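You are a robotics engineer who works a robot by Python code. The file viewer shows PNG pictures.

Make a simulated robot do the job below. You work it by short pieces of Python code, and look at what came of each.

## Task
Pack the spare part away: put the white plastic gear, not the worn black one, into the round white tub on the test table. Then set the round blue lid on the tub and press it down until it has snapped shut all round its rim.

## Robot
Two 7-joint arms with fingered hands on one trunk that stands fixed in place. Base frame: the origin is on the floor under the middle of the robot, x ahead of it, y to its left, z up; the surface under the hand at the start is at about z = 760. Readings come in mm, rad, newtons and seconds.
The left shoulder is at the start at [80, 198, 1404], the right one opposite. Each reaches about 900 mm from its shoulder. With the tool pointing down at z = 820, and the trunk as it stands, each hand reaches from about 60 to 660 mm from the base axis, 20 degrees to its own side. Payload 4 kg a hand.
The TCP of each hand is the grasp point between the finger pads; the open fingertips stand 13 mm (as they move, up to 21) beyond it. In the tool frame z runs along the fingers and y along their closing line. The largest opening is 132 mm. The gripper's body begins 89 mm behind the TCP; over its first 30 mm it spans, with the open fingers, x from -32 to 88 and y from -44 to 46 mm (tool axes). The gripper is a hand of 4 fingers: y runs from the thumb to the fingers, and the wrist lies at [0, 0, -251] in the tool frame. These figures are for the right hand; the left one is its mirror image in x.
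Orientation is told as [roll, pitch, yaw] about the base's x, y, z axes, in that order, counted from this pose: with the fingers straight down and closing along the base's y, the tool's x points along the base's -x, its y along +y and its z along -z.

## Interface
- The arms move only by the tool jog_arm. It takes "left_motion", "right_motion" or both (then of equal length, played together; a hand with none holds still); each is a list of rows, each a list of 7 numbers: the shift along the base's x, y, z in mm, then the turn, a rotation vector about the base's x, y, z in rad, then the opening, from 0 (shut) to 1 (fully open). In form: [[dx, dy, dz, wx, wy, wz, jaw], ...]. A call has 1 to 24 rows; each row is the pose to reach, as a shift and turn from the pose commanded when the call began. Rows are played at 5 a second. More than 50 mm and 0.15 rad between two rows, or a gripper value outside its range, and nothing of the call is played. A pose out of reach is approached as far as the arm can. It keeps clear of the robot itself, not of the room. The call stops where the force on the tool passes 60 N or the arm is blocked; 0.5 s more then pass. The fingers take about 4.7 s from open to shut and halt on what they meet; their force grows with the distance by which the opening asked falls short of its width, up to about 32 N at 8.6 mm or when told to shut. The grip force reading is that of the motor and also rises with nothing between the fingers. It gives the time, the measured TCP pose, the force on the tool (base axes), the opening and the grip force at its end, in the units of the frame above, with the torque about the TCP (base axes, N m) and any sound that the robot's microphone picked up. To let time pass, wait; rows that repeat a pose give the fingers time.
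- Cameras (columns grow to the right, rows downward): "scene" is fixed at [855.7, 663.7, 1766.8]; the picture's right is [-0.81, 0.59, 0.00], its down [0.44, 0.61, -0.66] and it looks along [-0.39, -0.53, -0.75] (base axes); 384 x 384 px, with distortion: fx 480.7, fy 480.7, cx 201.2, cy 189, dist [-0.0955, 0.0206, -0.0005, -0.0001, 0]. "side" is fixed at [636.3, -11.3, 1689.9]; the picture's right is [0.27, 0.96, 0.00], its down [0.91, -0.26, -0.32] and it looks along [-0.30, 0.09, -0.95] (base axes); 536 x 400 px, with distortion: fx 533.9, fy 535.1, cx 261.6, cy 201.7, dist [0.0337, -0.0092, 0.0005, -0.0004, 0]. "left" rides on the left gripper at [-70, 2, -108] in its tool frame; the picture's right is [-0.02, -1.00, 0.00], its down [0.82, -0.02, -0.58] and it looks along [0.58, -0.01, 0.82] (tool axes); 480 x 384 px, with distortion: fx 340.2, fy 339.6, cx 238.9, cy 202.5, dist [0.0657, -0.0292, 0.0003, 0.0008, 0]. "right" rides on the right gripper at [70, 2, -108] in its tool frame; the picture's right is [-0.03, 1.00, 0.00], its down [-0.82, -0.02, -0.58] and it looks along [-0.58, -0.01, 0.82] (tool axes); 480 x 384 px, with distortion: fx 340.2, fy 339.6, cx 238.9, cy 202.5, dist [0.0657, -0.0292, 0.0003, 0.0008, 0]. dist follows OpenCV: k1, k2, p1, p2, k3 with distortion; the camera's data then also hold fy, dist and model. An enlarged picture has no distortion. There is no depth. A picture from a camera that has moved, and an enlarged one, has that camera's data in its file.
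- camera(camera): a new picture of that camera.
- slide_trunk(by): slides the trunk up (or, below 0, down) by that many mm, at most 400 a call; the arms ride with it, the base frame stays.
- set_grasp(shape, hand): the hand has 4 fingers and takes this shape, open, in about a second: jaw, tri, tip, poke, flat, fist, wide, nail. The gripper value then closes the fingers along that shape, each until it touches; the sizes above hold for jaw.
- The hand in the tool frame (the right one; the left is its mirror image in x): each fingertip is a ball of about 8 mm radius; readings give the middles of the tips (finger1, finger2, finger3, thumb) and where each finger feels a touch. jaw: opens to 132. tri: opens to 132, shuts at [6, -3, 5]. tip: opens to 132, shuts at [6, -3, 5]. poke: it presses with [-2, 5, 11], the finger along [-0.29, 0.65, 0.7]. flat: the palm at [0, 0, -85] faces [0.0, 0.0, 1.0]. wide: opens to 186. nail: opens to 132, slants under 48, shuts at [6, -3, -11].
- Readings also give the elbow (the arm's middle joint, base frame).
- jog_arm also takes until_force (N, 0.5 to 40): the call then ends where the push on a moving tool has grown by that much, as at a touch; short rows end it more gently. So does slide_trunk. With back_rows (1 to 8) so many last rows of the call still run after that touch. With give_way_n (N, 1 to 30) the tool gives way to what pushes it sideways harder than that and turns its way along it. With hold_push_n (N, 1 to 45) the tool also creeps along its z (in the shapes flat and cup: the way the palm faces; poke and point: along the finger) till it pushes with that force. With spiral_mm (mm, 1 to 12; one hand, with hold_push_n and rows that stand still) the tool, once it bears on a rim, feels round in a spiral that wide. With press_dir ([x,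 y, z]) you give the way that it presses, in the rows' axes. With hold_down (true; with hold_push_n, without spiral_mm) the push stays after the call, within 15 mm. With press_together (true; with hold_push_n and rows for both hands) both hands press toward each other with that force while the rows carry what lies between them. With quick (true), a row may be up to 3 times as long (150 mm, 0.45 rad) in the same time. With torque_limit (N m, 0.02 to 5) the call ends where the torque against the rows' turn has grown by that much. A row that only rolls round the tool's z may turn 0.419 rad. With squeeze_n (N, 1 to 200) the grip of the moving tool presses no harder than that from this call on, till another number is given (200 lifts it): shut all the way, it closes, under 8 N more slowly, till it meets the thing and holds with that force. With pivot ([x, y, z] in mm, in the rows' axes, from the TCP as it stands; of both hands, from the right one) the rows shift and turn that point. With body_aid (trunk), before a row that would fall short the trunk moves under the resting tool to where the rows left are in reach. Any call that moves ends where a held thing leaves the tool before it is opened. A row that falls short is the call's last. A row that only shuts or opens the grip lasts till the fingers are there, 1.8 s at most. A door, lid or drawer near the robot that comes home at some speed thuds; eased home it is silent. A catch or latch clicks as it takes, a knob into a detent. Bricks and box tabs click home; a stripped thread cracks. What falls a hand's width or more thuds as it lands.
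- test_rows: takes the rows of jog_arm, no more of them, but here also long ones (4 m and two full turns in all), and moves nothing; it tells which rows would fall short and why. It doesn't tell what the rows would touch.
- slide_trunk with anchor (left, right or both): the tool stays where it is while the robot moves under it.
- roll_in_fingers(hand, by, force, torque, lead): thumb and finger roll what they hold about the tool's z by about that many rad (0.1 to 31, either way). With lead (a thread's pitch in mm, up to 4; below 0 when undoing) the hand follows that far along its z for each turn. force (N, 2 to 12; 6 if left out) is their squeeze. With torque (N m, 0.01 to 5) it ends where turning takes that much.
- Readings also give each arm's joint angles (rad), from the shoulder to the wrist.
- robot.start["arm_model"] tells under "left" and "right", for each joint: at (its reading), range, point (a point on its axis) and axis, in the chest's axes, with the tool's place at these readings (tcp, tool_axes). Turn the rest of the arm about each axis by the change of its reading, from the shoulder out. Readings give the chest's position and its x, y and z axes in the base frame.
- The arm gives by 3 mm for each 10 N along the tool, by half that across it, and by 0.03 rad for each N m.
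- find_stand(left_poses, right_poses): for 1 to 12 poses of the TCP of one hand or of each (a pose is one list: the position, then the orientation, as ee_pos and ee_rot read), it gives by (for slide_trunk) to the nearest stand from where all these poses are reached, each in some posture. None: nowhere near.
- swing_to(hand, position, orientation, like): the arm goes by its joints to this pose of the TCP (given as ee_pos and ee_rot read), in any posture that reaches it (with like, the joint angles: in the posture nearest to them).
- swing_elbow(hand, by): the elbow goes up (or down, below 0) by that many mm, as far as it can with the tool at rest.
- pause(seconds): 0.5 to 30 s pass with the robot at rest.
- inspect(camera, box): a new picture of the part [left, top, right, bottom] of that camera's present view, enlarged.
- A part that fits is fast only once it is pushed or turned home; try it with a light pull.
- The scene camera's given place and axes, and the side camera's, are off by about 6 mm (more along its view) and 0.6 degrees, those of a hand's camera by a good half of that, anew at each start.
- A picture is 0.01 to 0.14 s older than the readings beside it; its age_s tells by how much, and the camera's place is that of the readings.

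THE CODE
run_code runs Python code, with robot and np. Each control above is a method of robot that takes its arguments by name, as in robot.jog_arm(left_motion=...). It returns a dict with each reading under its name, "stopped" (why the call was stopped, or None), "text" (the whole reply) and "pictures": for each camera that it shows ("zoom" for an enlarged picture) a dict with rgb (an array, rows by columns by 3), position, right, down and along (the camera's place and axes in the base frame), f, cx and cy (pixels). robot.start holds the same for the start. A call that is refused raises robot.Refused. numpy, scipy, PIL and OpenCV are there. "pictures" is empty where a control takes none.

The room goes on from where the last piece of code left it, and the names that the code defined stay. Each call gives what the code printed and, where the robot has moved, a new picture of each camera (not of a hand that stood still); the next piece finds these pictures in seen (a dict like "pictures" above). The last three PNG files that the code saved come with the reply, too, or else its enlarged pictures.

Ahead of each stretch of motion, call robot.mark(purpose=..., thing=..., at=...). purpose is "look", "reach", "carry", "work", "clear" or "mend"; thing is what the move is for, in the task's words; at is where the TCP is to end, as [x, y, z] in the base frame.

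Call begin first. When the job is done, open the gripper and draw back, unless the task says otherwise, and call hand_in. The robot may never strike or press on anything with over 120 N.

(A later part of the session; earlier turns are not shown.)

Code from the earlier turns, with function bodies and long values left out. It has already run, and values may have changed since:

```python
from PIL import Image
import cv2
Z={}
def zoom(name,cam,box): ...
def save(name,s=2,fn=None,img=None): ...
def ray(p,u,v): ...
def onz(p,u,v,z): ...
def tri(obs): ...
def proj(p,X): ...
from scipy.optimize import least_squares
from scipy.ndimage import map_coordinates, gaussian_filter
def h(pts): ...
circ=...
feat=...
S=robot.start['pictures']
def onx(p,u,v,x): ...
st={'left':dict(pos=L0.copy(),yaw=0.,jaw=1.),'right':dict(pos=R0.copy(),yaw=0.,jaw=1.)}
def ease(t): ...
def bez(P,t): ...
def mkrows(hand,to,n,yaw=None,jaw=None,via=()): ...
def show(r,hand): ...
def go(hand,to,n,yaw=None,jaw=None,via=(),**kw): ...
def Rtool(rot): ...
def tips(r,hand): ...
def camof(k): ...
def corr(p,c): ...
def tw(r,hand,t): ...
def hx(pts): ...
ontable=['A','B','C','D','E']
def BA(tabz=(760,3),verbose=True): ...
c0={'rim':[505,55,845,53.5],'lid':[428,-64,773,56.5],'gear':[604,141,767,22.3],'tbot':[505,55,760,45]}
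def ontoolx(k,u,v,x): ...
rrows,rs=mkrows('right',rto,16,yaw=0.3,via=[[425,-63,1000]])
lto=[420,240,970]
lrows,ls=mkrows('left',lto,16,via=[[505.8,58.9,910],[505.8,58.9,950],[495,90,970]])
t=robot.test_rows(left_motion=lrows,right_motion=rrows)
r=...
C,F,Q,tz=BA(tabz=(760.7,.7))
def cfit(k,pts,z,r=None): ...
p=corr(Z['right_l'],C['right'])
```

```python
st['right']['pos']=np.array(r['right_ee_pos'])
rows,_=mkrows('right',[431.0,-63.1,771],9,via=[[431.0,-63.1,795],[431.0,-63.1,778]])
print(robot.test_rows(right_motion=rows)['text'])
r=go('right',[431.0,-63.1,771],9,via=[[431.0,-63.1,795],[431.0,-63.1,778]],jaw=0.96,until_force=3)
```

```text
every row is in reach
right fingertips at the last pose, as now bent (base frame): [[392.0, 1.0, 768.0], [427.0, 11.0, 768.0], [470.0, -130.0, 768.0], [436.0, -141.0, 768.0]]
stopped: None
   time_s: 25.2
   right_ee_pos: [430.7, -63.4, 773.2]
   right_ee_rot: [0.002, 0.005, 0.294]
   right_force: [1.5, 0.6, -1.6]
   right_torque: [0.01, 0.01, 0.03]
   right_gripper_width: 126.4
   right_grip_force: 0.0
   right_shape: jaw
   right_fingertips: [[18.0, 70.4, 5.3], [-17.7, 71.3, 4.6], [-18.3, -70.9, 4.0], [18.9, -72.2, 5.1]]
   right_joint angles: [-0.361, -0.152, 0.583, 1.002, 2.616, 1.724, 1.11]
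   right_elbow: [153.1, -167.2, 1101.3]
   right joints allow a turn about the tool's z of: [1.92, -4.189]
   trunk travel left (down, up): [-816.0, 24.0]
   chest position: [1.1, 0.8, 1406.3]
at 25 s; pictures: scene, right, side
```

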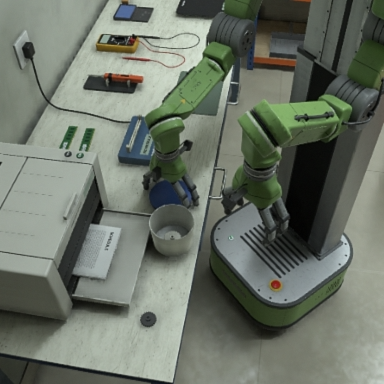

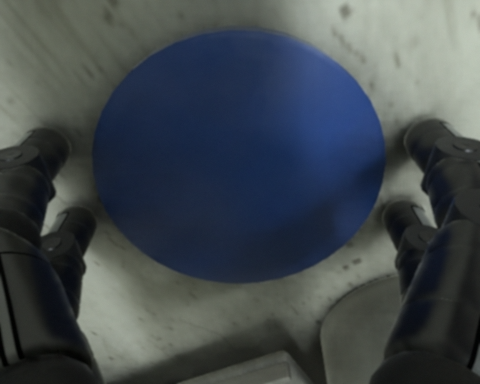

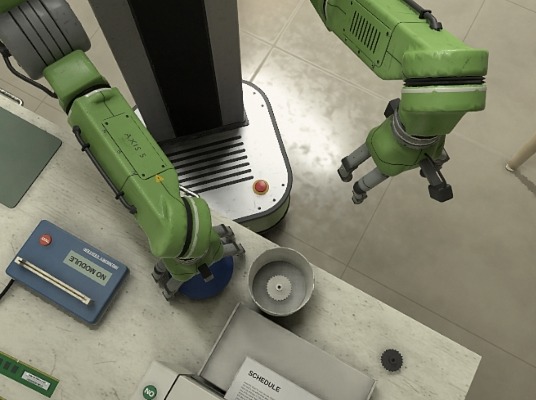

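```python
Z['right_full2']=seen['right']; rL2=r
r=robot.jog_arm(right_motion=[[0,0,0,0,0,0,0.96]]*3+[[0,0,0,0,0,0,0.0]],hold_push_n=3,squeeze_n=10); show(r,'right')
st['right']['pos']=np.array(r['right_ee_pos']); st['right']['jaw']=0.
```

```text
stopped: None
   time_s: 27.7
   right_ee_pos: [431.1, -62.9, 773.5]
   right_ee_rot: [0.003, 0.002, 0.305]
   right_force: [0.5, 1.4, 3.6]
   right_mean force: [-0.17, 0.23, 3.52]
   right_torque: [0.06, 0.0, -0.01]
   right_gripper_width: 104.8
   right_grip_force: 10.2
   right_shape: jaw
   right_fingertips: [[18.5, 58.5, 6.4], [-18.0, 58.8, 5.1], [-18.2, -61.8, 4.9], [18.8, -61.8, 6.6]]
   right_touch: [[17.0, 54.8, 7.3], [-18.1, 54.4, 6.1], [-17.0, -57.1, 6.9], [18.5, -55.9, 5.7]]
   right_joint angles: [-0.361, -0.152, 0.583, 1.004, 2.618, 1.723, 1.101]
   right_elbow: [150.4, -169.6, 1102.6]
   right joints allow a turn about the tool's z of: [1.92, -4.189]
   trunk travel left (down, up): [-816.0, 24.0]
   chest position: [1.0, 1.0, 1406.3]
at 28 s; pictures: scene, right, side
```

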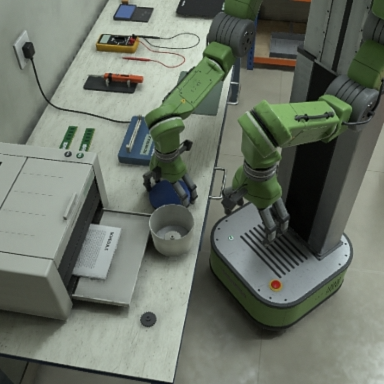

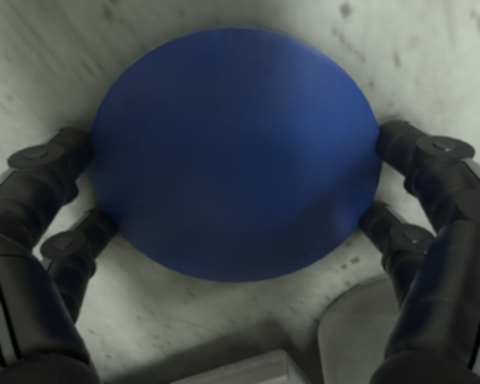

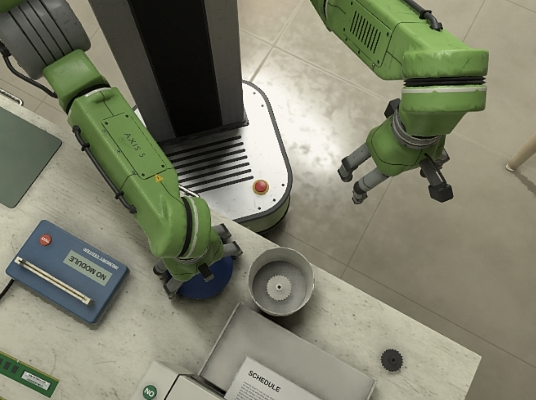

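```python
Z['right_full3']=seen['right']; rL3=r
def lid_edge(k,c,z,r0=57.8,angs=None,w=5):
    p=corr(Z[k],C[camof(k)]); im=Z[k]['rgb'].astype(float)
    b=gaussian_filter((im[...,2]-im[...,1])/(im.sum(2)+30),.7); g=gaussian_filter(im[...,2]-im[...,1],.7)
    pts=[]
    for a in (np.radians(np.arange(0,360,5)) if angs is None else angs):
        rr=np.arange(r0-w,r0+w,.1); uv=proj(p,np.c_[c[0]+rr*np.cos(a),c[1]+rr*np.sin(a),np.full(len(rr),z)])
        if uv.min()<1 or uv[:,0].max()>im.shape[1]-2 or uv[:,1].max()>im.shape[0]-2: continue
        v=map_coordinates(g,[uv[:,1],uv[:,0]],order=1); hi=v[:15].mean(); lo=v[-15:].mean()
        if hi-lo<15 or lo>5: continue
        i=np.argmax(v<(hi+lo)/2); pts.append(tuple(uv[i]))
    return pts
for k in ('right_full1','right_full2','right_full3'):
    pts=lid_edge(k,[431.2,-63.6],768.4); print(k,len(pts),cfit(k,pts,768.4))
off=cfit(k,pts,768.4)[0][:2]-np.array(r['right_ee_pos'][:2]); print('off',off)
T=Q['rim2'][:2].copy()
to=[*(T-off),866]; p0=st['right']['pos']
via=[[p0[0],p0[1],830],[p0[0],p0[1],900],[p0[0]+5,p0[1]+8,900],[to[0]-12,to[1]-20,895]]
rows,_=mkrows('right',to,18,via=via); print(np.round(np.array(rows)[:,:3]+p0))
t=robot.test_rows(right_motion=rows); print(t['text'])
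if 'every row' in t['text'] and np.linalg.norm(off)<5:
    robot.mark(purpose='carry',thing='round blue lid',at=[float(to[0]),float(to[1]),850])
    r=go('right',to,18,via=via)
```

```text
right_full1 71 (array([431.1 , -63.79,  57.76]), np.float64(0.11))
right_full2 72 (array([429.61, -64.28,  57.62]), np.float64(0.14))
right_full3 64 (array([430.5 , -65.94,  58.  ]), np.float64(0.23))
off [-0.6  -3.04]
[[431. -63. 776.]
 [431. -63. 783.]
 [431. -63. 795.]
 [431. -63. 810.]
 [432. -62. 827.]
 [433. -60. 844.]
 [435. -57. 860.]
 [439. -50. 874.]
 [445. -40. 883.]
 [453. -26. 889.]
 [463. -10. 890.]
 [474.   8. 889.]
 [484.  25. 886.]
 [493.  40. 881.]
 [499.  51. 875.]
 [503.  58. 871.]
 [505.  61. 867.]
 [506.  62. 866.]]
every row is in reach
right fingertips at the last pose, as now bent (base frame): [[471.0, 112.0, 859.0], [505.0, 122.0, 860.0], [541.0, 7.0, 860.0], [506.0, -4.0, 859.0]]
stopped: None
   time_s: 31.7
   right_ee_pos: [506.1, 61.4, 864.2]
   right_ee_rot: [-0.001, 0.005, 0.304]
   right_force: [0.2, 0.1, 0.0]
   right_torque: [0.0, -0.03, 0.01]
   right_gripper_width: 104.4
   right_grip_force: 10.4
   right_shape: jaw
   right_fingertips: [[18.5, 58.5, 6.4], [-18.0, 58.8, 5.1], [-18.2, -61.8, 4.9], [18.8, -61.8, 6.6]]
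   right_touch: [[17.4, 53.6, 6.4], [-18.1, 53.9, 5.2], [-17.3, -56.2, 5.2], [17.8, -55.7, 6.1]]
   right_joint angles: [-0.545, 0.279, 0.518, 0.77, 2.527, 1.909, 1.197]
   right_elbow: [246.4, -100.1, 1154.5]
   right joints allow a turn about the tool's z of: [1.745, -4.363]
   trunk travel left (down, up): [-816.0, 24.0]
   chest position: [3.8, 1.4, 1406.7]
at 32 s; pictures: scene, right, side
```

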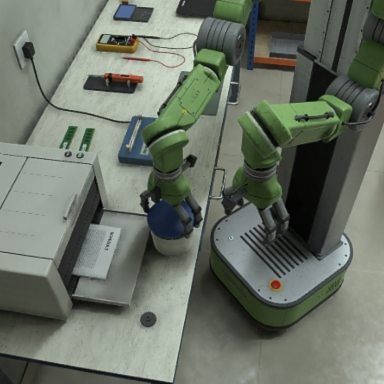

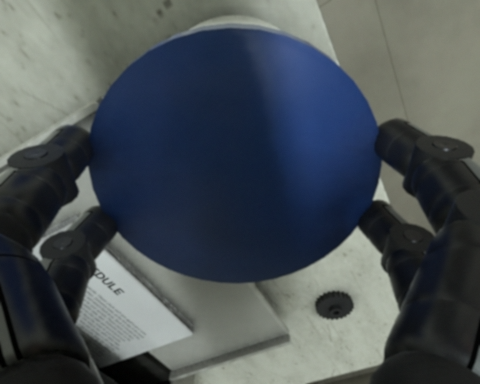

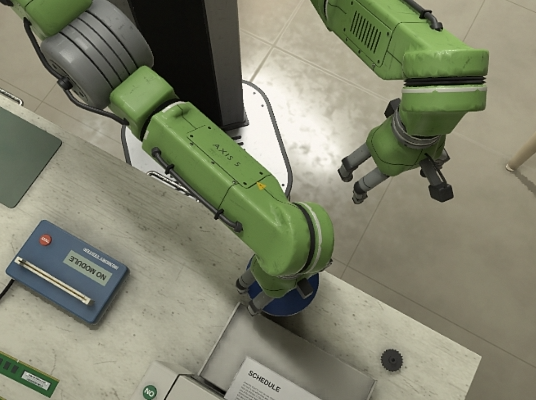

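```python
rC=r; Z['right_full4']=seen['right']
zoom('side_t3','side',[228,245,334,325]); zoom('scene_t3','scene',[138,192,202,256]); zoom('right_t3','right',[140,0,340,160]); save('right_t3')
def overlay(k,circles,s=2):
    p=corr(Z[k],C[camof(k)]); im=cv2.resize(Z[k]['rgb'].astype(np.uint8),None,fx=s,fy=s,interpolation=cv2.INTER_CUBIC)
    a=np.radians(np.arange(0,360,4))
    for (x,y,z,rr),col in circles:
        for u,v in proj(p,np.c_[x+rr*np.cos(a),y+rr*np.sin(a),np.full(len(a),z)]): cv2.circle(im,(int(round(u*s+(s-1)/2)),int(round(v*s+(s-1)/2))),1,col,-1)
    Image.fromarray(im).save(k+'_ov.png')
zl=864.2-5.1
for k in ('side_t3','scene_t3'):
    overlay(k,[((*T,zl,57.8),(255,0,0)),((*T,840.2,53.9),(0,255,0))])
for k in ('side_t3','scene_t3','right_full4'):
    pts=lid_edge(k,T,zl); print(k,len(pts),cfit(k,pts,zl),cfit(k,pts,zl,57.8))
```

```text
side_t3 35 (array([505.74,  59.68,  57.83]), np.float64(1.21)) (array([505.77,  59.68,  55.  ]), np.float64(1.21))
scene_t3 35 (array([507.01,  60.03,  57.51]), np.float64(1.18)) (array([506.92,  60.21,  55.  ]), np.float64(1.21))
right_full4 68 (array([504.66,  57.54,  57.68]), np.float64(0.48)) (array([504.65,  57.51,  55.  ]), np.float64(0.48))
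at 32 s; pictures: right_t3.png, side_t3_ov.png, scene_t3_ov.png
```

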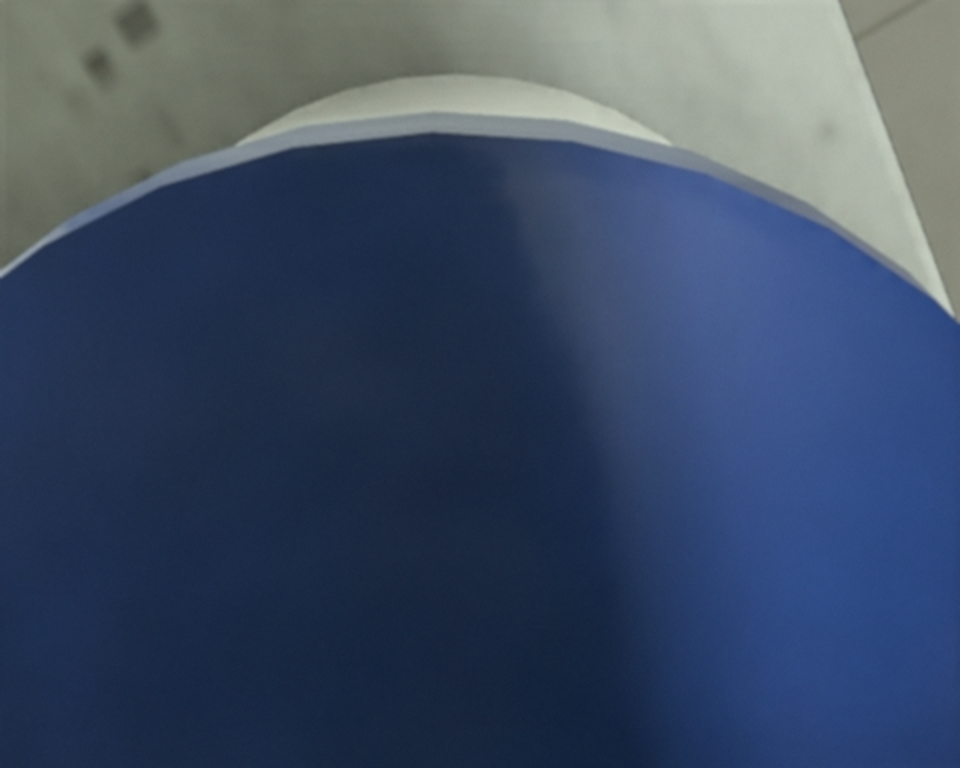

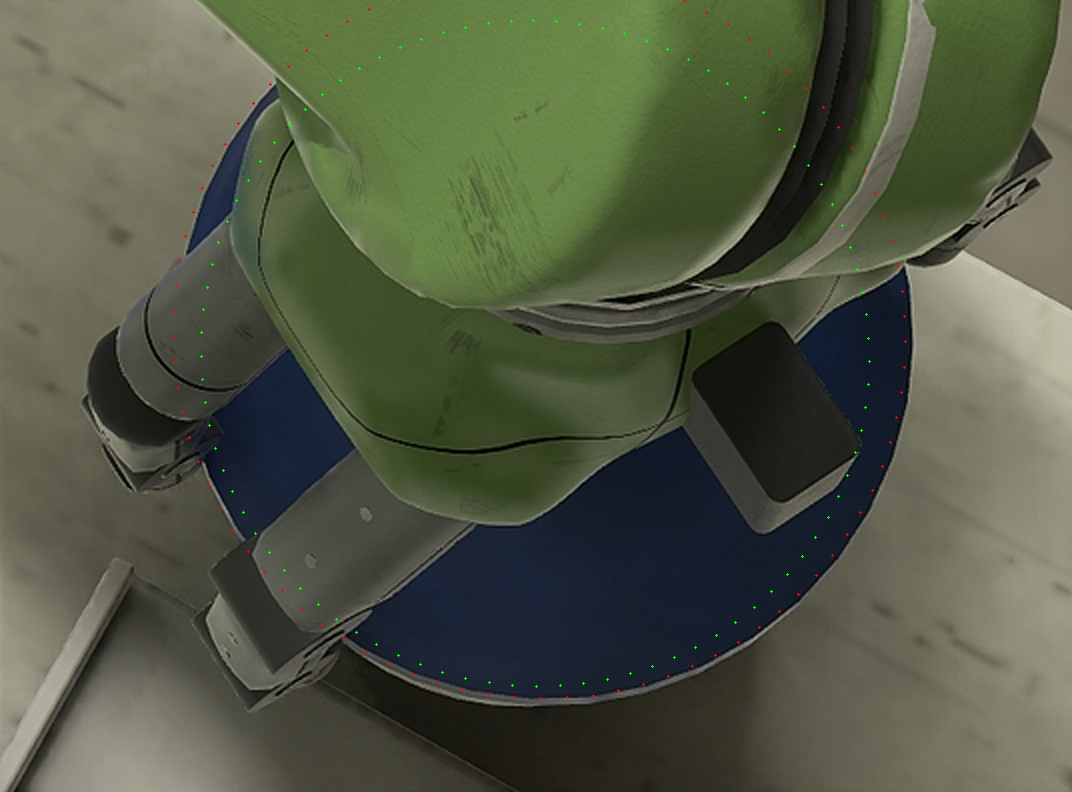

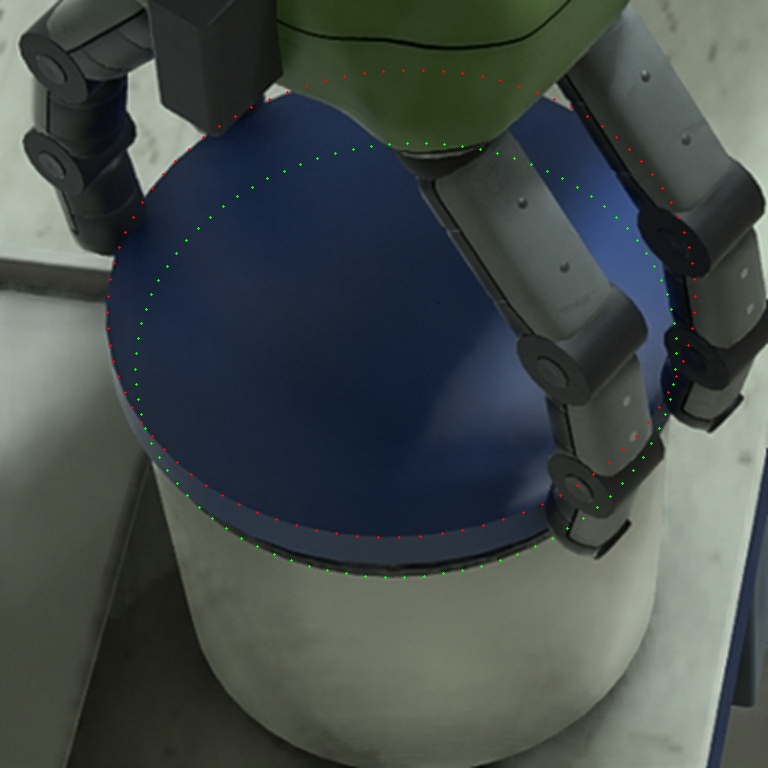

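```python
st['right']['pos']=np.array(r['right_ee_pos']); p0=st['right']['pos']
rows=[[-0.3,-0.5,-z,0,0,0,0] for z in (3,6,8,10,11.5,13,14.5,16,17.5,19,20.5)]
r=robot.jog_arm(right_motion=rows,until_force=5); show(r,'right'); st['right']['pos']=np.array(r['right_ee_pos'])
zl=r['right_ee_pos'][2]-5.1
zoom('side_t4','side',[228,245,334,325]); zoom('scene_t4','scene',[138,194,202,258])
for k in ('side_t4','scene_t4'): overlay(k,[((*T,zl,57.8),(255,0,0)),((*T,760.7,48.1),(0,255,0))])
```

```text
stopped: stopped in row 11 (right hand): the force on the tool changed by as much as was asked; the commanded pose now lies on the row's line, as far along as the tool got
   time_s: 34.7
   right_ee_pos: [505.5, 60.5, 847.4]
   right_ee_rot: [-0.001, 0.003, 0.302]
   right_force: [-0.1, 0.1, 1.0]
   right_torque: [-0.02, 0.0, 0.01]
   right_gripper_width: 104.3
   right_grip_force: 9.5
   right_shape: jaw
   right_fingertips: [[18.5, 58.5, 6.4], [-18.0, 58.8, 5.1], [-18.2, -61.8, 4.9], [18.8, -61.8, 6.6]]
   right_touch: [[16.1, 53.9, 6.6], [-18.8, 53.5, 5.3], [-17.2, -55.5, 5.9], [17.5, -55.8, 4.4]]
   right_joint angles: [-0.545, 0.312, 0.463, 0.745, 2.56, 1.841, 1.232]
   right_elbow: [244.0, -94.8, 1152.4]
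   right joints allow a turn about the tool's z of: [1.745, -4.363]
   trunk travel left (down, up): [-816.0, 24.0]
   chest position: [3.8, 1.4, 1406.7]
   stopped in row 11 (right hand): the force on the tool changed by as much as was asked; the commanded pose now lies on the row's line, as far along as the tool got
at 35 s; pictures: scene, right, side, side_t4_ov.png, scene_t4_ov.png
```

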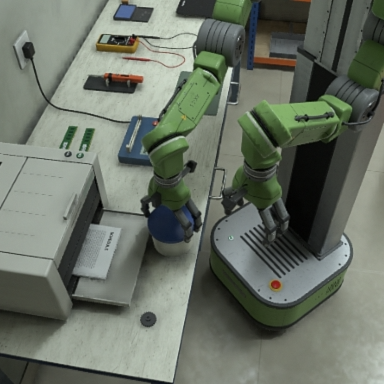

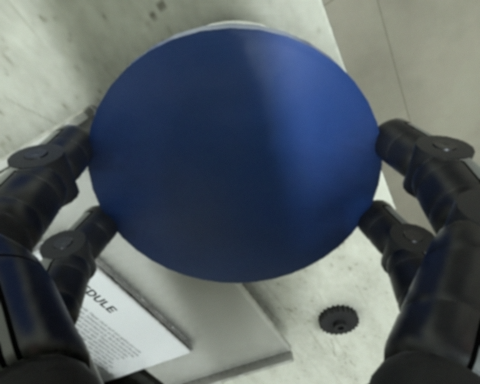

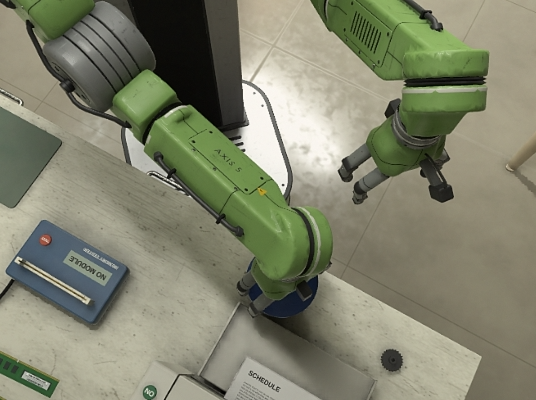

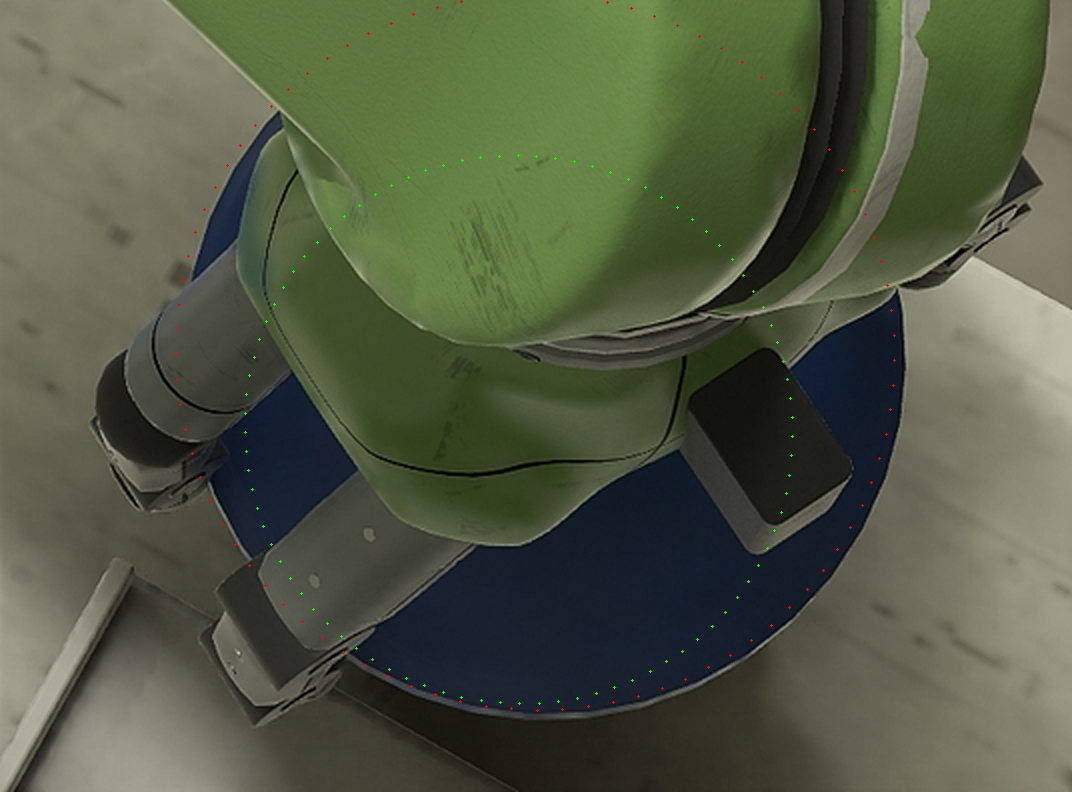

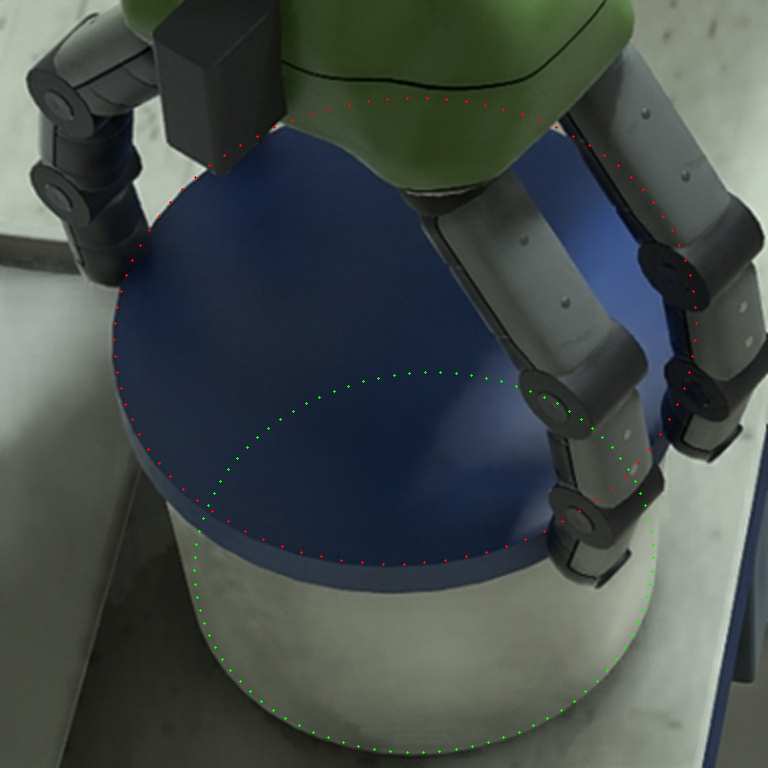

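```python
def lidfit(ks,kc,z0=843):
    a=lid_edge(ks,T,z0); b=lid_edge(kc,T,z0,angs=np.radians(np.arange(150,330,3)))
    ps=corr(Z[ks],C['side']);pc=corr(Z[kc],C['scene'])
    def res(q): return [np.hypot(*(onz(p,u,v,q[2])[:2]-q[:2]))-57.8 for p,pts in((ps,a),(pc,b)) for u,v in pts]
    s=least_squares(res,[*T,z0],loss='cauchy',f_scale=.3); return s.x.round(2),len(a),len(b),np.median(np.abs(s.fun)).round(2)
print(lidfit('side_t4','scene_t4'))
robot.mark(purpose='work',thing='round blue lid',at=[505.3,58.9,855])
rows=[[-0.7,-0.8,0,0,0,0,0],[-0.7,-0.8,0,0,0,0,0.88],[-0.7,-1.2,5,0,0,0,0.88],[-0.7,-1.7,12,0,0,0,0.88],[-0.7,-2,17,0,0,0,0.88],[-0.7,-2,19,0,0,0,0.84],[-0.7,-2,19,0,0,0,0.58]]
r=robot.jog_arm(right_motion=rows); show(r,'right'); st['right']['pos']=np.array(r['right_ee_pos']); st['right']['jaw']=0.58
zoom('side_t5','side',[228,245,334,325]); zoom('scene_t5','scene',[138,194,202,258])
print(lidfit('side_t5','scene_t5'))
for k in ('side_t5','scene_t5'): overlay(k,[((*T,842.3,57.8),(255,0,0)),((*T,760.7,48.1),(0,255,0))])
```

```text
(array([506.45,  60.02, 842.49]), 33, 22, np.float64(0.15))
stopped: None
   time_s: 38.5
   right_ee_pos: [505.3, 59.0, 865.3]
   right_ee_rot: [-0.001, 0.003, 0.304]
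   right_force: [-0.5, 0.1, -1.0]
   right_torque: [0.0, -0.01, -0.01]
   right_gripper_width: 77.3
   right_grip_force: 0.0
   right_shape: jaw
   right_fingertips: [[18.1, 46.0, 5.0], [-17.3, 45.8, 4.9], [-17.9, -45.4, 4.3], [18.6, -47.5, 4.7]]
   right_joint angles: [-0.543, 0.267, 0.527, 0.784, 2.52, 1.923, 1.189]
   right_elbow: [240.1, -101.4, 1153.3]
   right joints allow a turn about the tool's z of: [1.745, -4.363]
   trunk travel left (down, up): [-816.0, 24.0]
   chest position: [3.7, 1.3, 1406.7]
(array([504.74,  59.21, 842.99]), 32, 43, np.float64(0.17))
at 38 s; pictures: scene, right, side, side_t5_ov.png, scene_t5_ov.png
```

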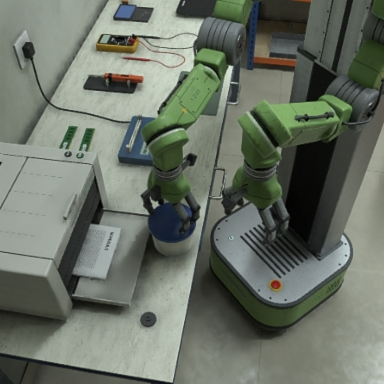

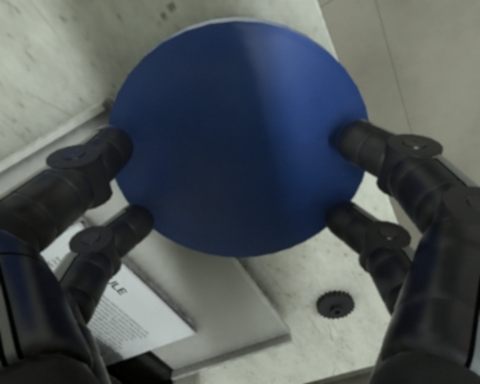

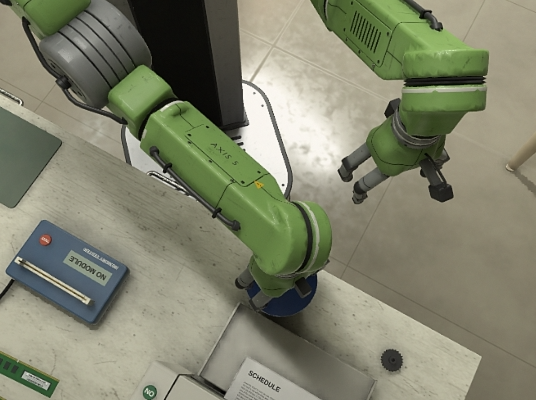

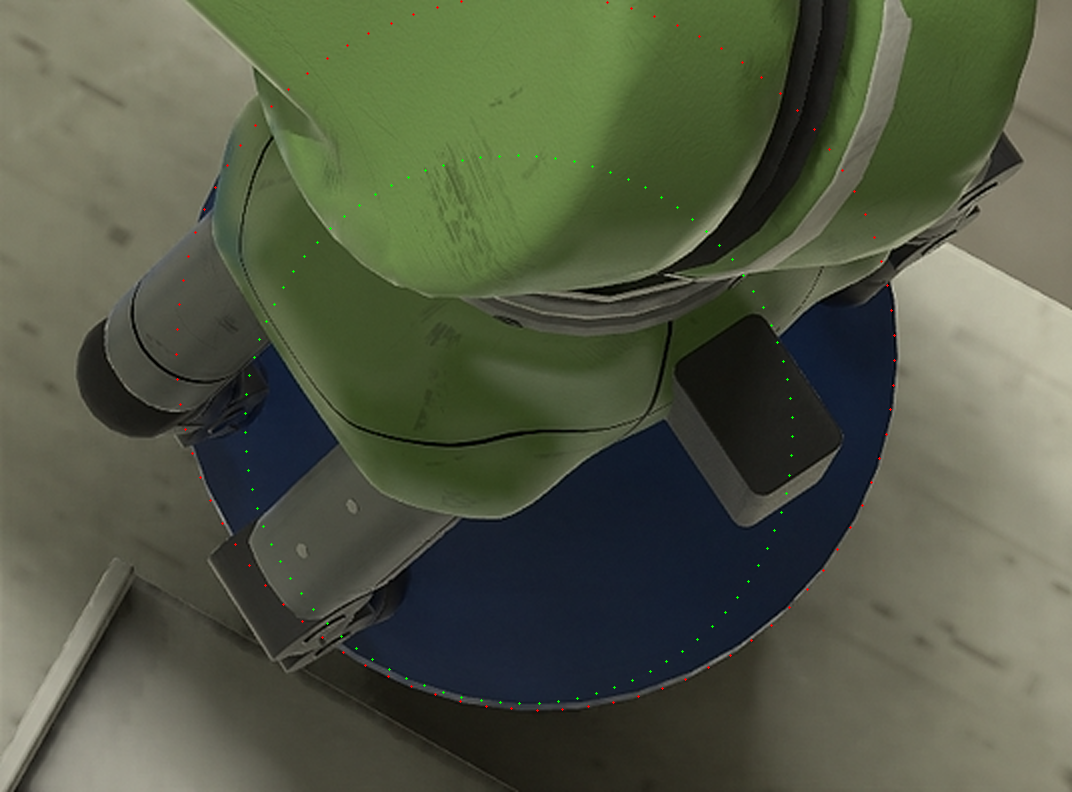

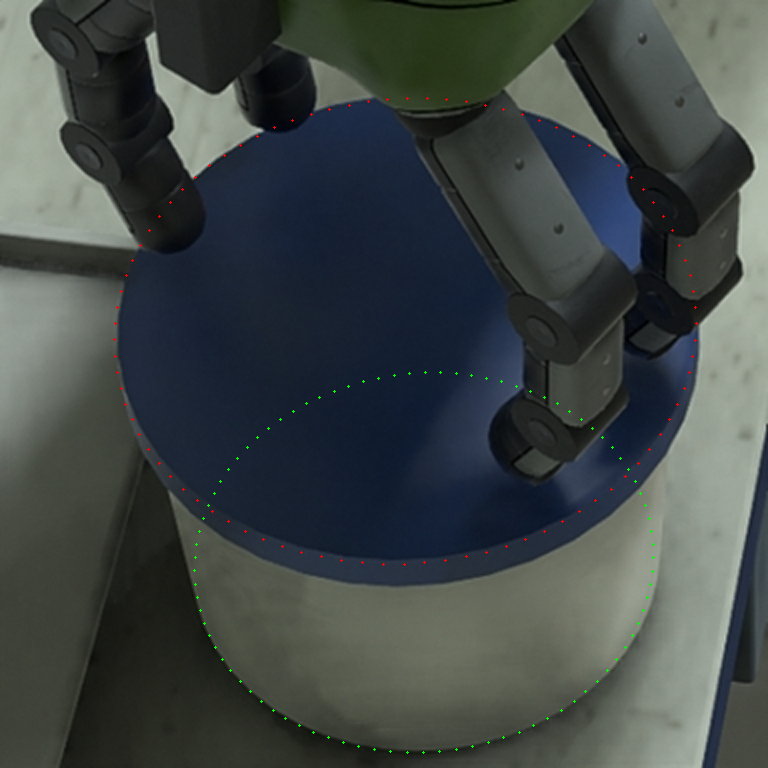

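```python
Z['right_full5']=seen['right']
rows=[[0,0,-4,0,0,0,0.58],[0,0,-7,0,0,0,0.58]]
r=robot.jog_arm(right_motion=rows); print(r['right_ee_pos'],r['right_force'])
r=robot.jog_arm(right_motion=[[0,0,0,0,0,0,0.58]]*10,hold_push_n=35); show(r,'right')
zoom('side_t6','side',[228,245,334,325]); zoom('scene_t6','scene',[138,194,202,258])
print(lidfit('side_t6','scene_t6'))
for k in ('scene_t6',): overlay(k,[((*T,842.3,57.8),(255,0,0)),((*T,760.7,48.1),(0,255,0))])
```

```text
[505.8, 58.0, 858.3] [0.4, 0.3, 1.0]
stopped: None
   time_s: 41.8
   right_ee_pos: [507.5, 60.9, 856.8]
   right_ee_rot: [0.004, -0.011, 0.302]
   right_force: [-5.7, -6.0, 35.4]
   right_mean force: [-5.39, -4.26, 29.05]
   right_torque: [-0.06, 0.12, -0.01]
   right_gripper_width: 76.5
   right_grip_force: 0.1
   right_shape: jaw
   right_fingertips: [[18.1, 46.0, 5.0], [-18.3, 47.0, 5.7], [-18.8, -47.4, 4.8], [18.8, -45.7, 4.9]]
   right_touch: [[22.3, 46.6, 13.7], [-15.1, 48.2, 15.2], [-14.8, -49.2, 14.4], -]
   right_joint angles: [-0.541, 0.307, 0.471, 0.759, 2.557, 1.854, 1.22]
   right_elbow: [247.0, -96.4, 1154.9]
   right joints allow a turn about the tool's z of: [1.745, -4.363]
   trunk travel left (down, up): [-816.0, 24.0]
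   chest position: [-2.4, -0.8, 1405.8]
   heard: snap
(array([506.91,  60.89, 841.68]), 31, 24, np.float64(0.17))
at 42 s; pictures: scene, right, left, side, scene_t6_ov.png
```

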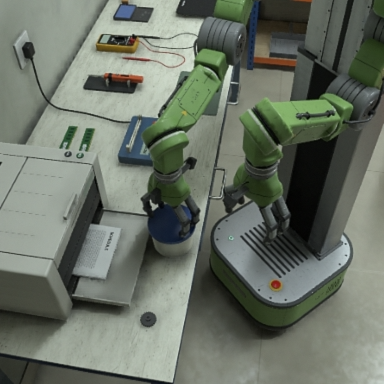

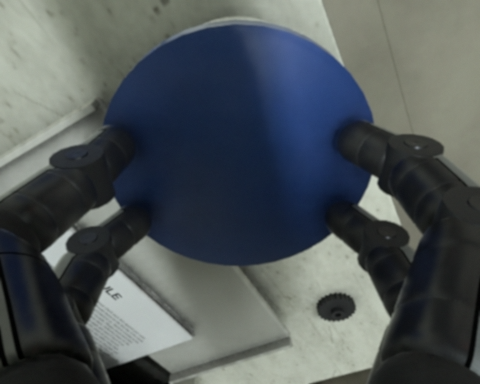

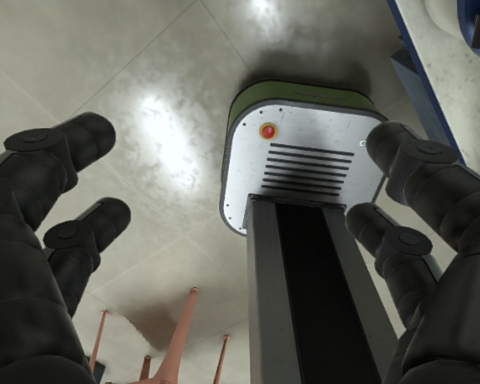

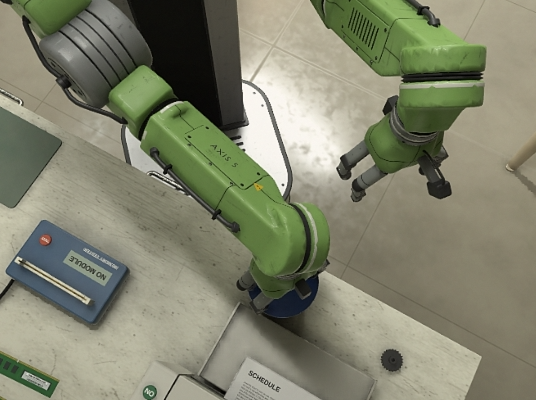

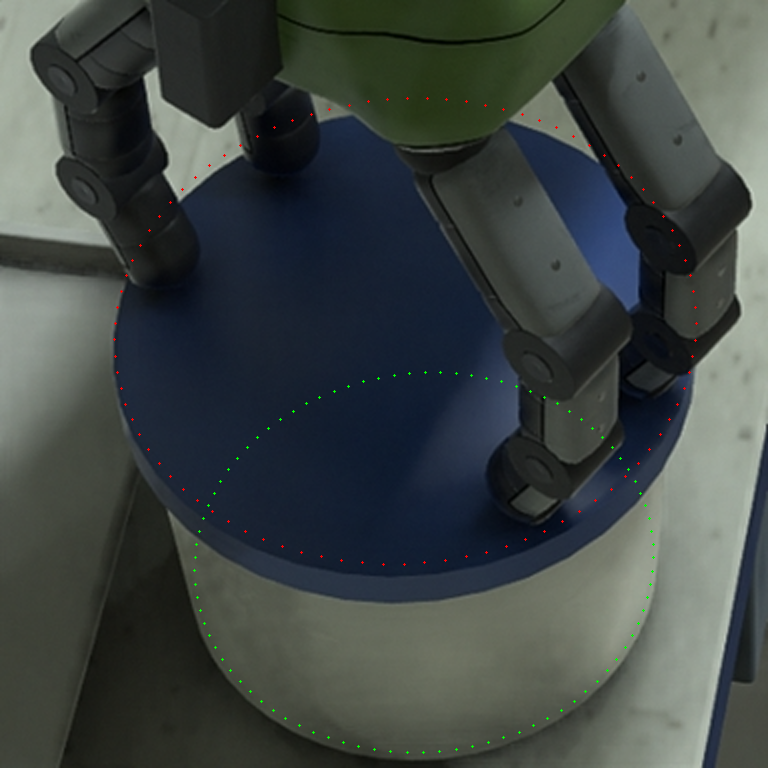

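```python
print('printer corner',tri([(corr(S['side'],C['side']),155,361),(corr(S['right'],C['right']),207,232)]), tri([(corr(S['scene'],C['scene']),96,153),(corr(S['right'],C['right']),214,352)]))
r=robot.jog_arm(right_motion=[[0,0,z,0,0,0,0.58] for z in (4,10,16)]); show(r,'right'); st['right']['pos']=np.array(r['right_ee_pos'])
zoom('side_t7','side',[228,245,334,325]); zoom('scene_t7','scene',[138,194,202,258])
print(lidfit('side_t7','scene_t7'))
for k in ('side_t7','scene_t7',): overlay(k,[((*T,842.3,57.8),(255,0,0)),((*T,760.7,48.1),(0,255,0))])
for y in (1.57,-1.57): print(robot.test_rows(right_motion=[[0,0,0,0,0,y,0.58],[0,0,-25,0,0,y,0.58]])['text'])
```

```text
printer corner (array([ 567.68799442, -150.99521023,  787.745717  ]), [18.260272990894997, 18.26027299089496]) (array([ 586.48535419, -116.9438445 ,  970.22334318]), [6.349521017286728, 6.349521017286638])
stopped: None
   time_s: 42.9
   right_ee_pos: [507.7, 59.1, 858.9]
   right_ee_rot: [-0.004, -0.001, 0.303]
   right_force: [2.1, -0.5, 5.7]
   right_torque: [-0.06, -0.07, 0.03]
   right_gripper_width: 79.0
   right_grip_force: 0.0
   right_shape: jaw
   right_fingertips: [[18.3, 48.5, 6.0], [-18.1, 47.1, 4.7], [-17.3, -44.7, 5.8], [18.8, -45.7, 4.9]]
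   right_touch: [[18.8, 50.5, 15.0], -, [-17.6, -46.7, 14.9], -]
   right_joint angles: [-0.543, 0.286, 0.496, 0.775, 2.534, 1.885, 1.208]
   right_elbow: [242.2, -99.0, 1150.3]
   right joints allow a turn about the tool's z of: [1.745, -4.363]
   trunk travel left (down, up): [-816.0, 24.0]
   chest position: [1.2, 1.4, 1405.8]
(array([506.94,  60.98, 841.82]), 31, 24, np.float64(0.17))
every row is in reach
right fingertips at the last pose, as now bent (base frame): [[464.0, 27.0, 824.0], [455.0, 61.0, 825.0], [543.0, 88.0, 824.0], [554.0, 53.0, 825.0]]
every row is in reach
right fingertips at the last pose, as now bent (base frame): [[545.0, 89.0, 824.0], [555.0, 55.0, 825.0], [467.0, 27.0, 824.0], [455.0, 63.0, 825.0]]
at 43 s; pictures: scene, left, side, side_t7_ov.png, scene_t7_ov.png
```

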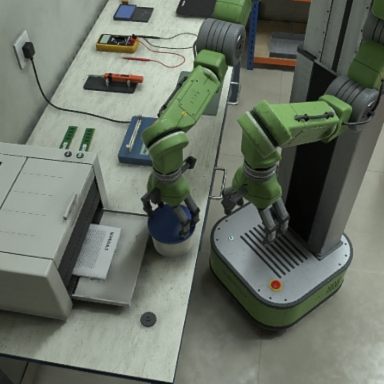

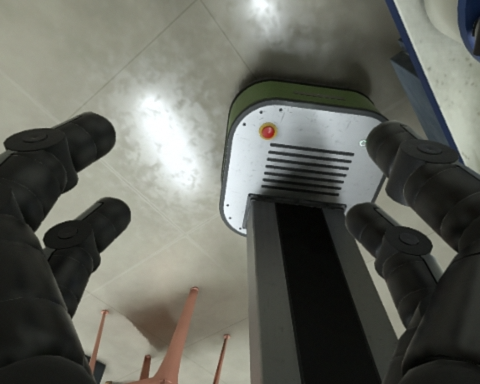

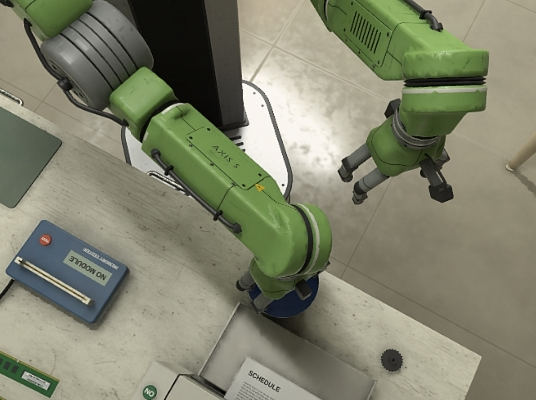

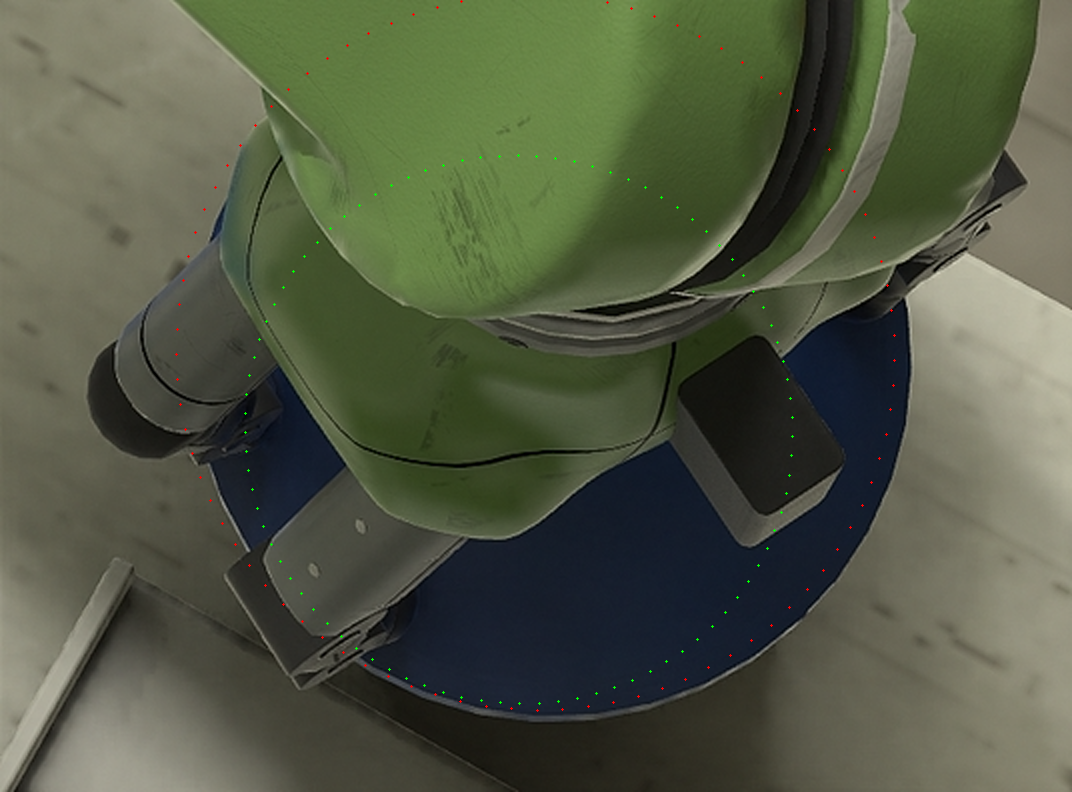

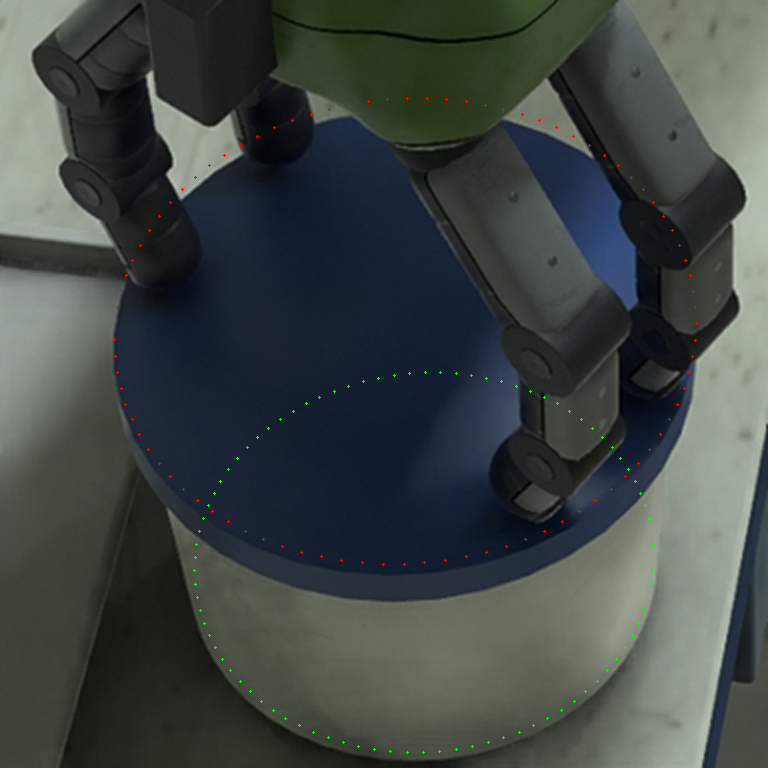

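```python
robot.mark(purpose='work',thing='round blue lid',at=[507,61,857])
j=0.58
rows=[[0,0.5,6,0,0,0,j],[-0.5,1,12,0,0,0.1,j]]+[[-0.5,1,12,0,0,a,j] for a in (0.35,0.68,1.01,1.3,1.48)]+[[-0.5,1,9,0,0,1.57,j],[-0.5,1,4,0,0,1.57,j]]
r=robot.jog_arm(right_motion=rows); show(r,'right')
r=robot.jog_arm(right_motion=[[0,0,0,0,0,0,j]]*10,hold_push_n=40); show(r,'right')
zoom('side_t8','side',[228,245,334,325]); zoom('scene_t8','scene',[138,194,202,258])
print(lidfit('side_t8','scene_t8'))
for k in ('scene_t8',): overlay(k,[((506.94,60.98,841.8,57.8),(255,0,0)),((506.94,60.98,760.7,48.1),(0,255,0))])
```

```text
stopped: None
   time_s: 45.3
   right_ee_pos: [504.6, 58.8, 857.2]
   right_ee_rot: [0.004, -0.004, 1.873]
   right_force: [-0.5, 1.1, 0.4]
   right_torque: [-0.03, 0.02, -0.01]
   right_gripper_width: 77.2
   right_grip_force: 0.1
   right_shape: jaw
   right_fingertips: [[17.5, 45.6, 5.0], [-18.5, 46.7, 6.2], [-18.0, -45.3, 5.9], [18.8, -45.7, 4.9]]
   right_joint angles: [-0.541, 0.237, 0.62, 0.667, 2.562, 1.845, -0.344]
   right_elbow: [243.2, -100.9, 1159.3]
   right joints allow a turn about the tool's z of: [3.316, -2.793]
   trunk travel left (down, up): [-816.0, 24.0]
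   chest position: [1.7, 1.6, 1406.0]
stopped: None
   time_s: 47.7
   right_ee_pos: [505.6, 60.2, 856.9]
   right_ee_rot: [0.002, -0.003, 1.871]
   right_force: [-8.0, -8.1, 41.5]
   right_mean force: [-3.91, -5.21, 32.21]
   right_torque: [-0.17, 0.54, 0.07]
   right_gripper_width: 77.0
   right_grip_force: 0.0
   right_shape: jaw
   right_fingertips: [[18.4, 46.8, 4.3], [-17.8, 47.8, 5.8], [-18.0, -45.4, 4.3], [18.8, -45.7, 4.9]]
   right_touch: [[19.3, 48.6, 14.3], [-16.8, 49.1, 13.7], [-17.1, -48.2, 13.6], -]
   right_joint angles: [-0.541, 0.288, 0.574, 0.637, 2.576, 1.817, -0.33]
   right_elbow: [245.3, -94.8, 1163.8]
   right joints allow a turn about the tool's z of: [3.316, -2.793]
   trunk travel left (down, up): [-816.0, 24.0]
   chest position: [-3.8, -0.7, 1405.9]
(array([506.86,  62.35, 842.07]), 26, 17, np.float64(0.12))
at 48 s; pictures: scene, right, left, side, scene_t8_ov.png
```

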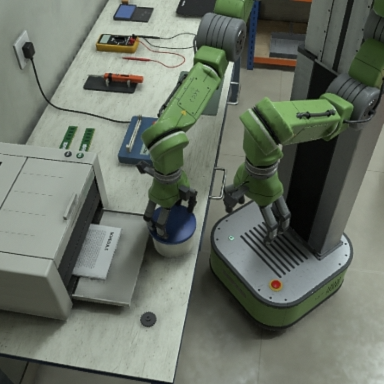

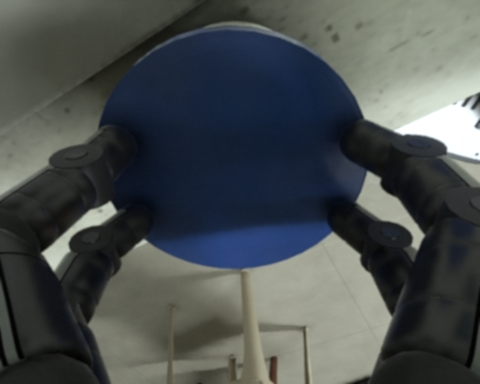

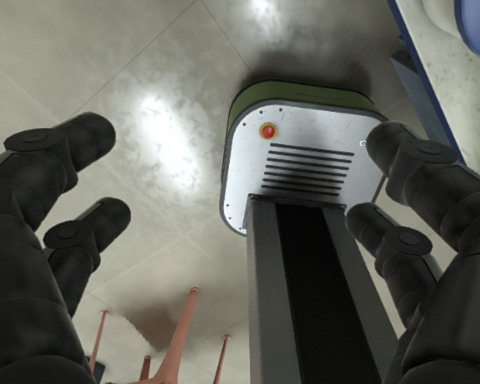

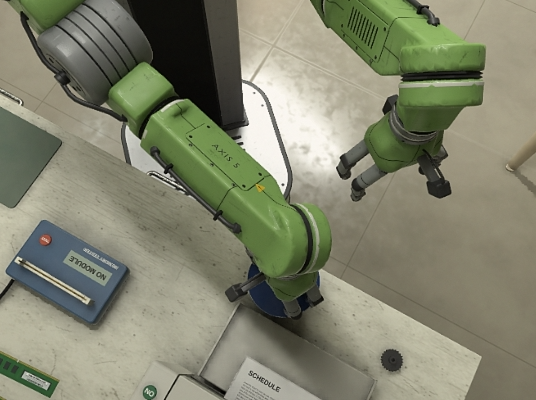

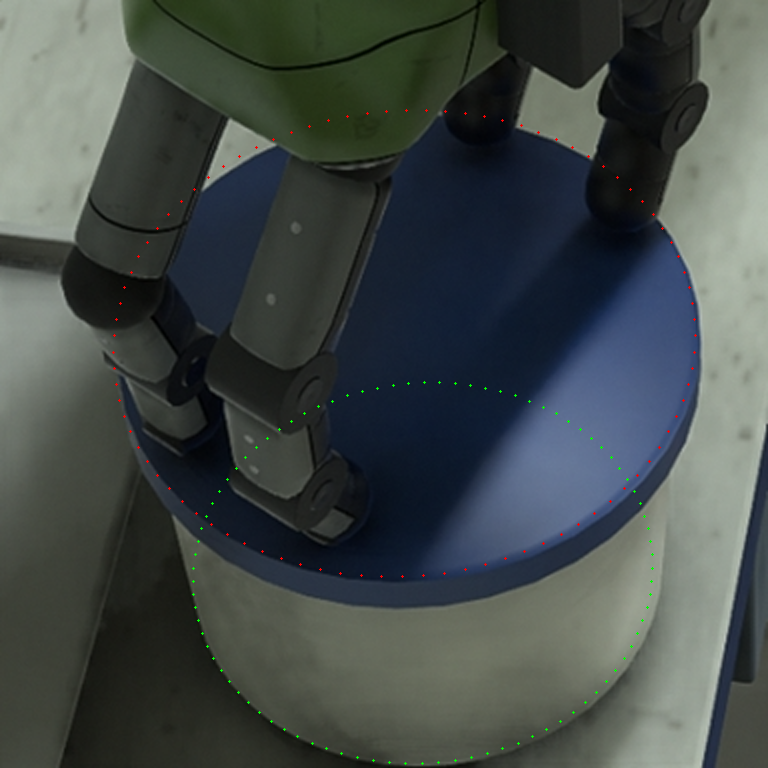

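```python
robot.mark(purpose='work',thing='round blue lid',at=[507,62,847])
rows=[[0,0,z,0,0,0,0.58] for z in (6,14,22,28)]+[[0.5,1.5,30,0,0,0,0.62],[0.5,1.5,30,0,0,0,0.95]]
r=robot.jog_arm(right_motion=rows); show(r,'right'); st['right'].update(pos=np.array(r['right_ee_pos']),jaw=0.95,yaw=1.87)
zoom('side_t9','side',[228,245,334,325]); zoom('scene_t9','scene',[138,196,202,260])
Lc=lidfit('side_t9','scene_t9'); print(Lc); Lc=Lc[0]
overlay('scene_t9',[((*Lc,57.8),(255,0,0)),((*Lc[:2],760.7,48.1),(0,255,0))])
```

```text
stopped: None
   time_s: 49.8
   right_ee_pos: [505.2, 59.7, 865.9]
   right_ee_rot: [0.0, 0.0, 1.871]
   right_force: [-0.3, -0.2, -0.1]
   right_torque: [0.01, 0.01, 0.01]
   right_gripper_width: 125.6
   right_grip_force: 0.0
   right_shape: jaw
   right_fingertips: [[17.3, 71.4, 5.0], [-18.1, 71.6, 5.1], [-18.4, -70.8, 5.0], [19.3, -71.0, 5.2]]
   right_joint angles: [-0.546, 0.234, 0.635, 0.675, 2.543, 1.873, -0.351]
   right_elbow: [243.7, -97.5, 1160.6]
   right joints allow a turn about the tool's z of: [3.316, -2.793]
   trunk travel left (down, up): [-816.0, 24.0]
   chest position: [2.4, 2.1, 1407.0]
(array([513.91,  64.53, 841.58]), 12, 3, np.float64(0.09))
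at 50 s; pictures: scene, right, left, side, scene_t9_ov.png
```

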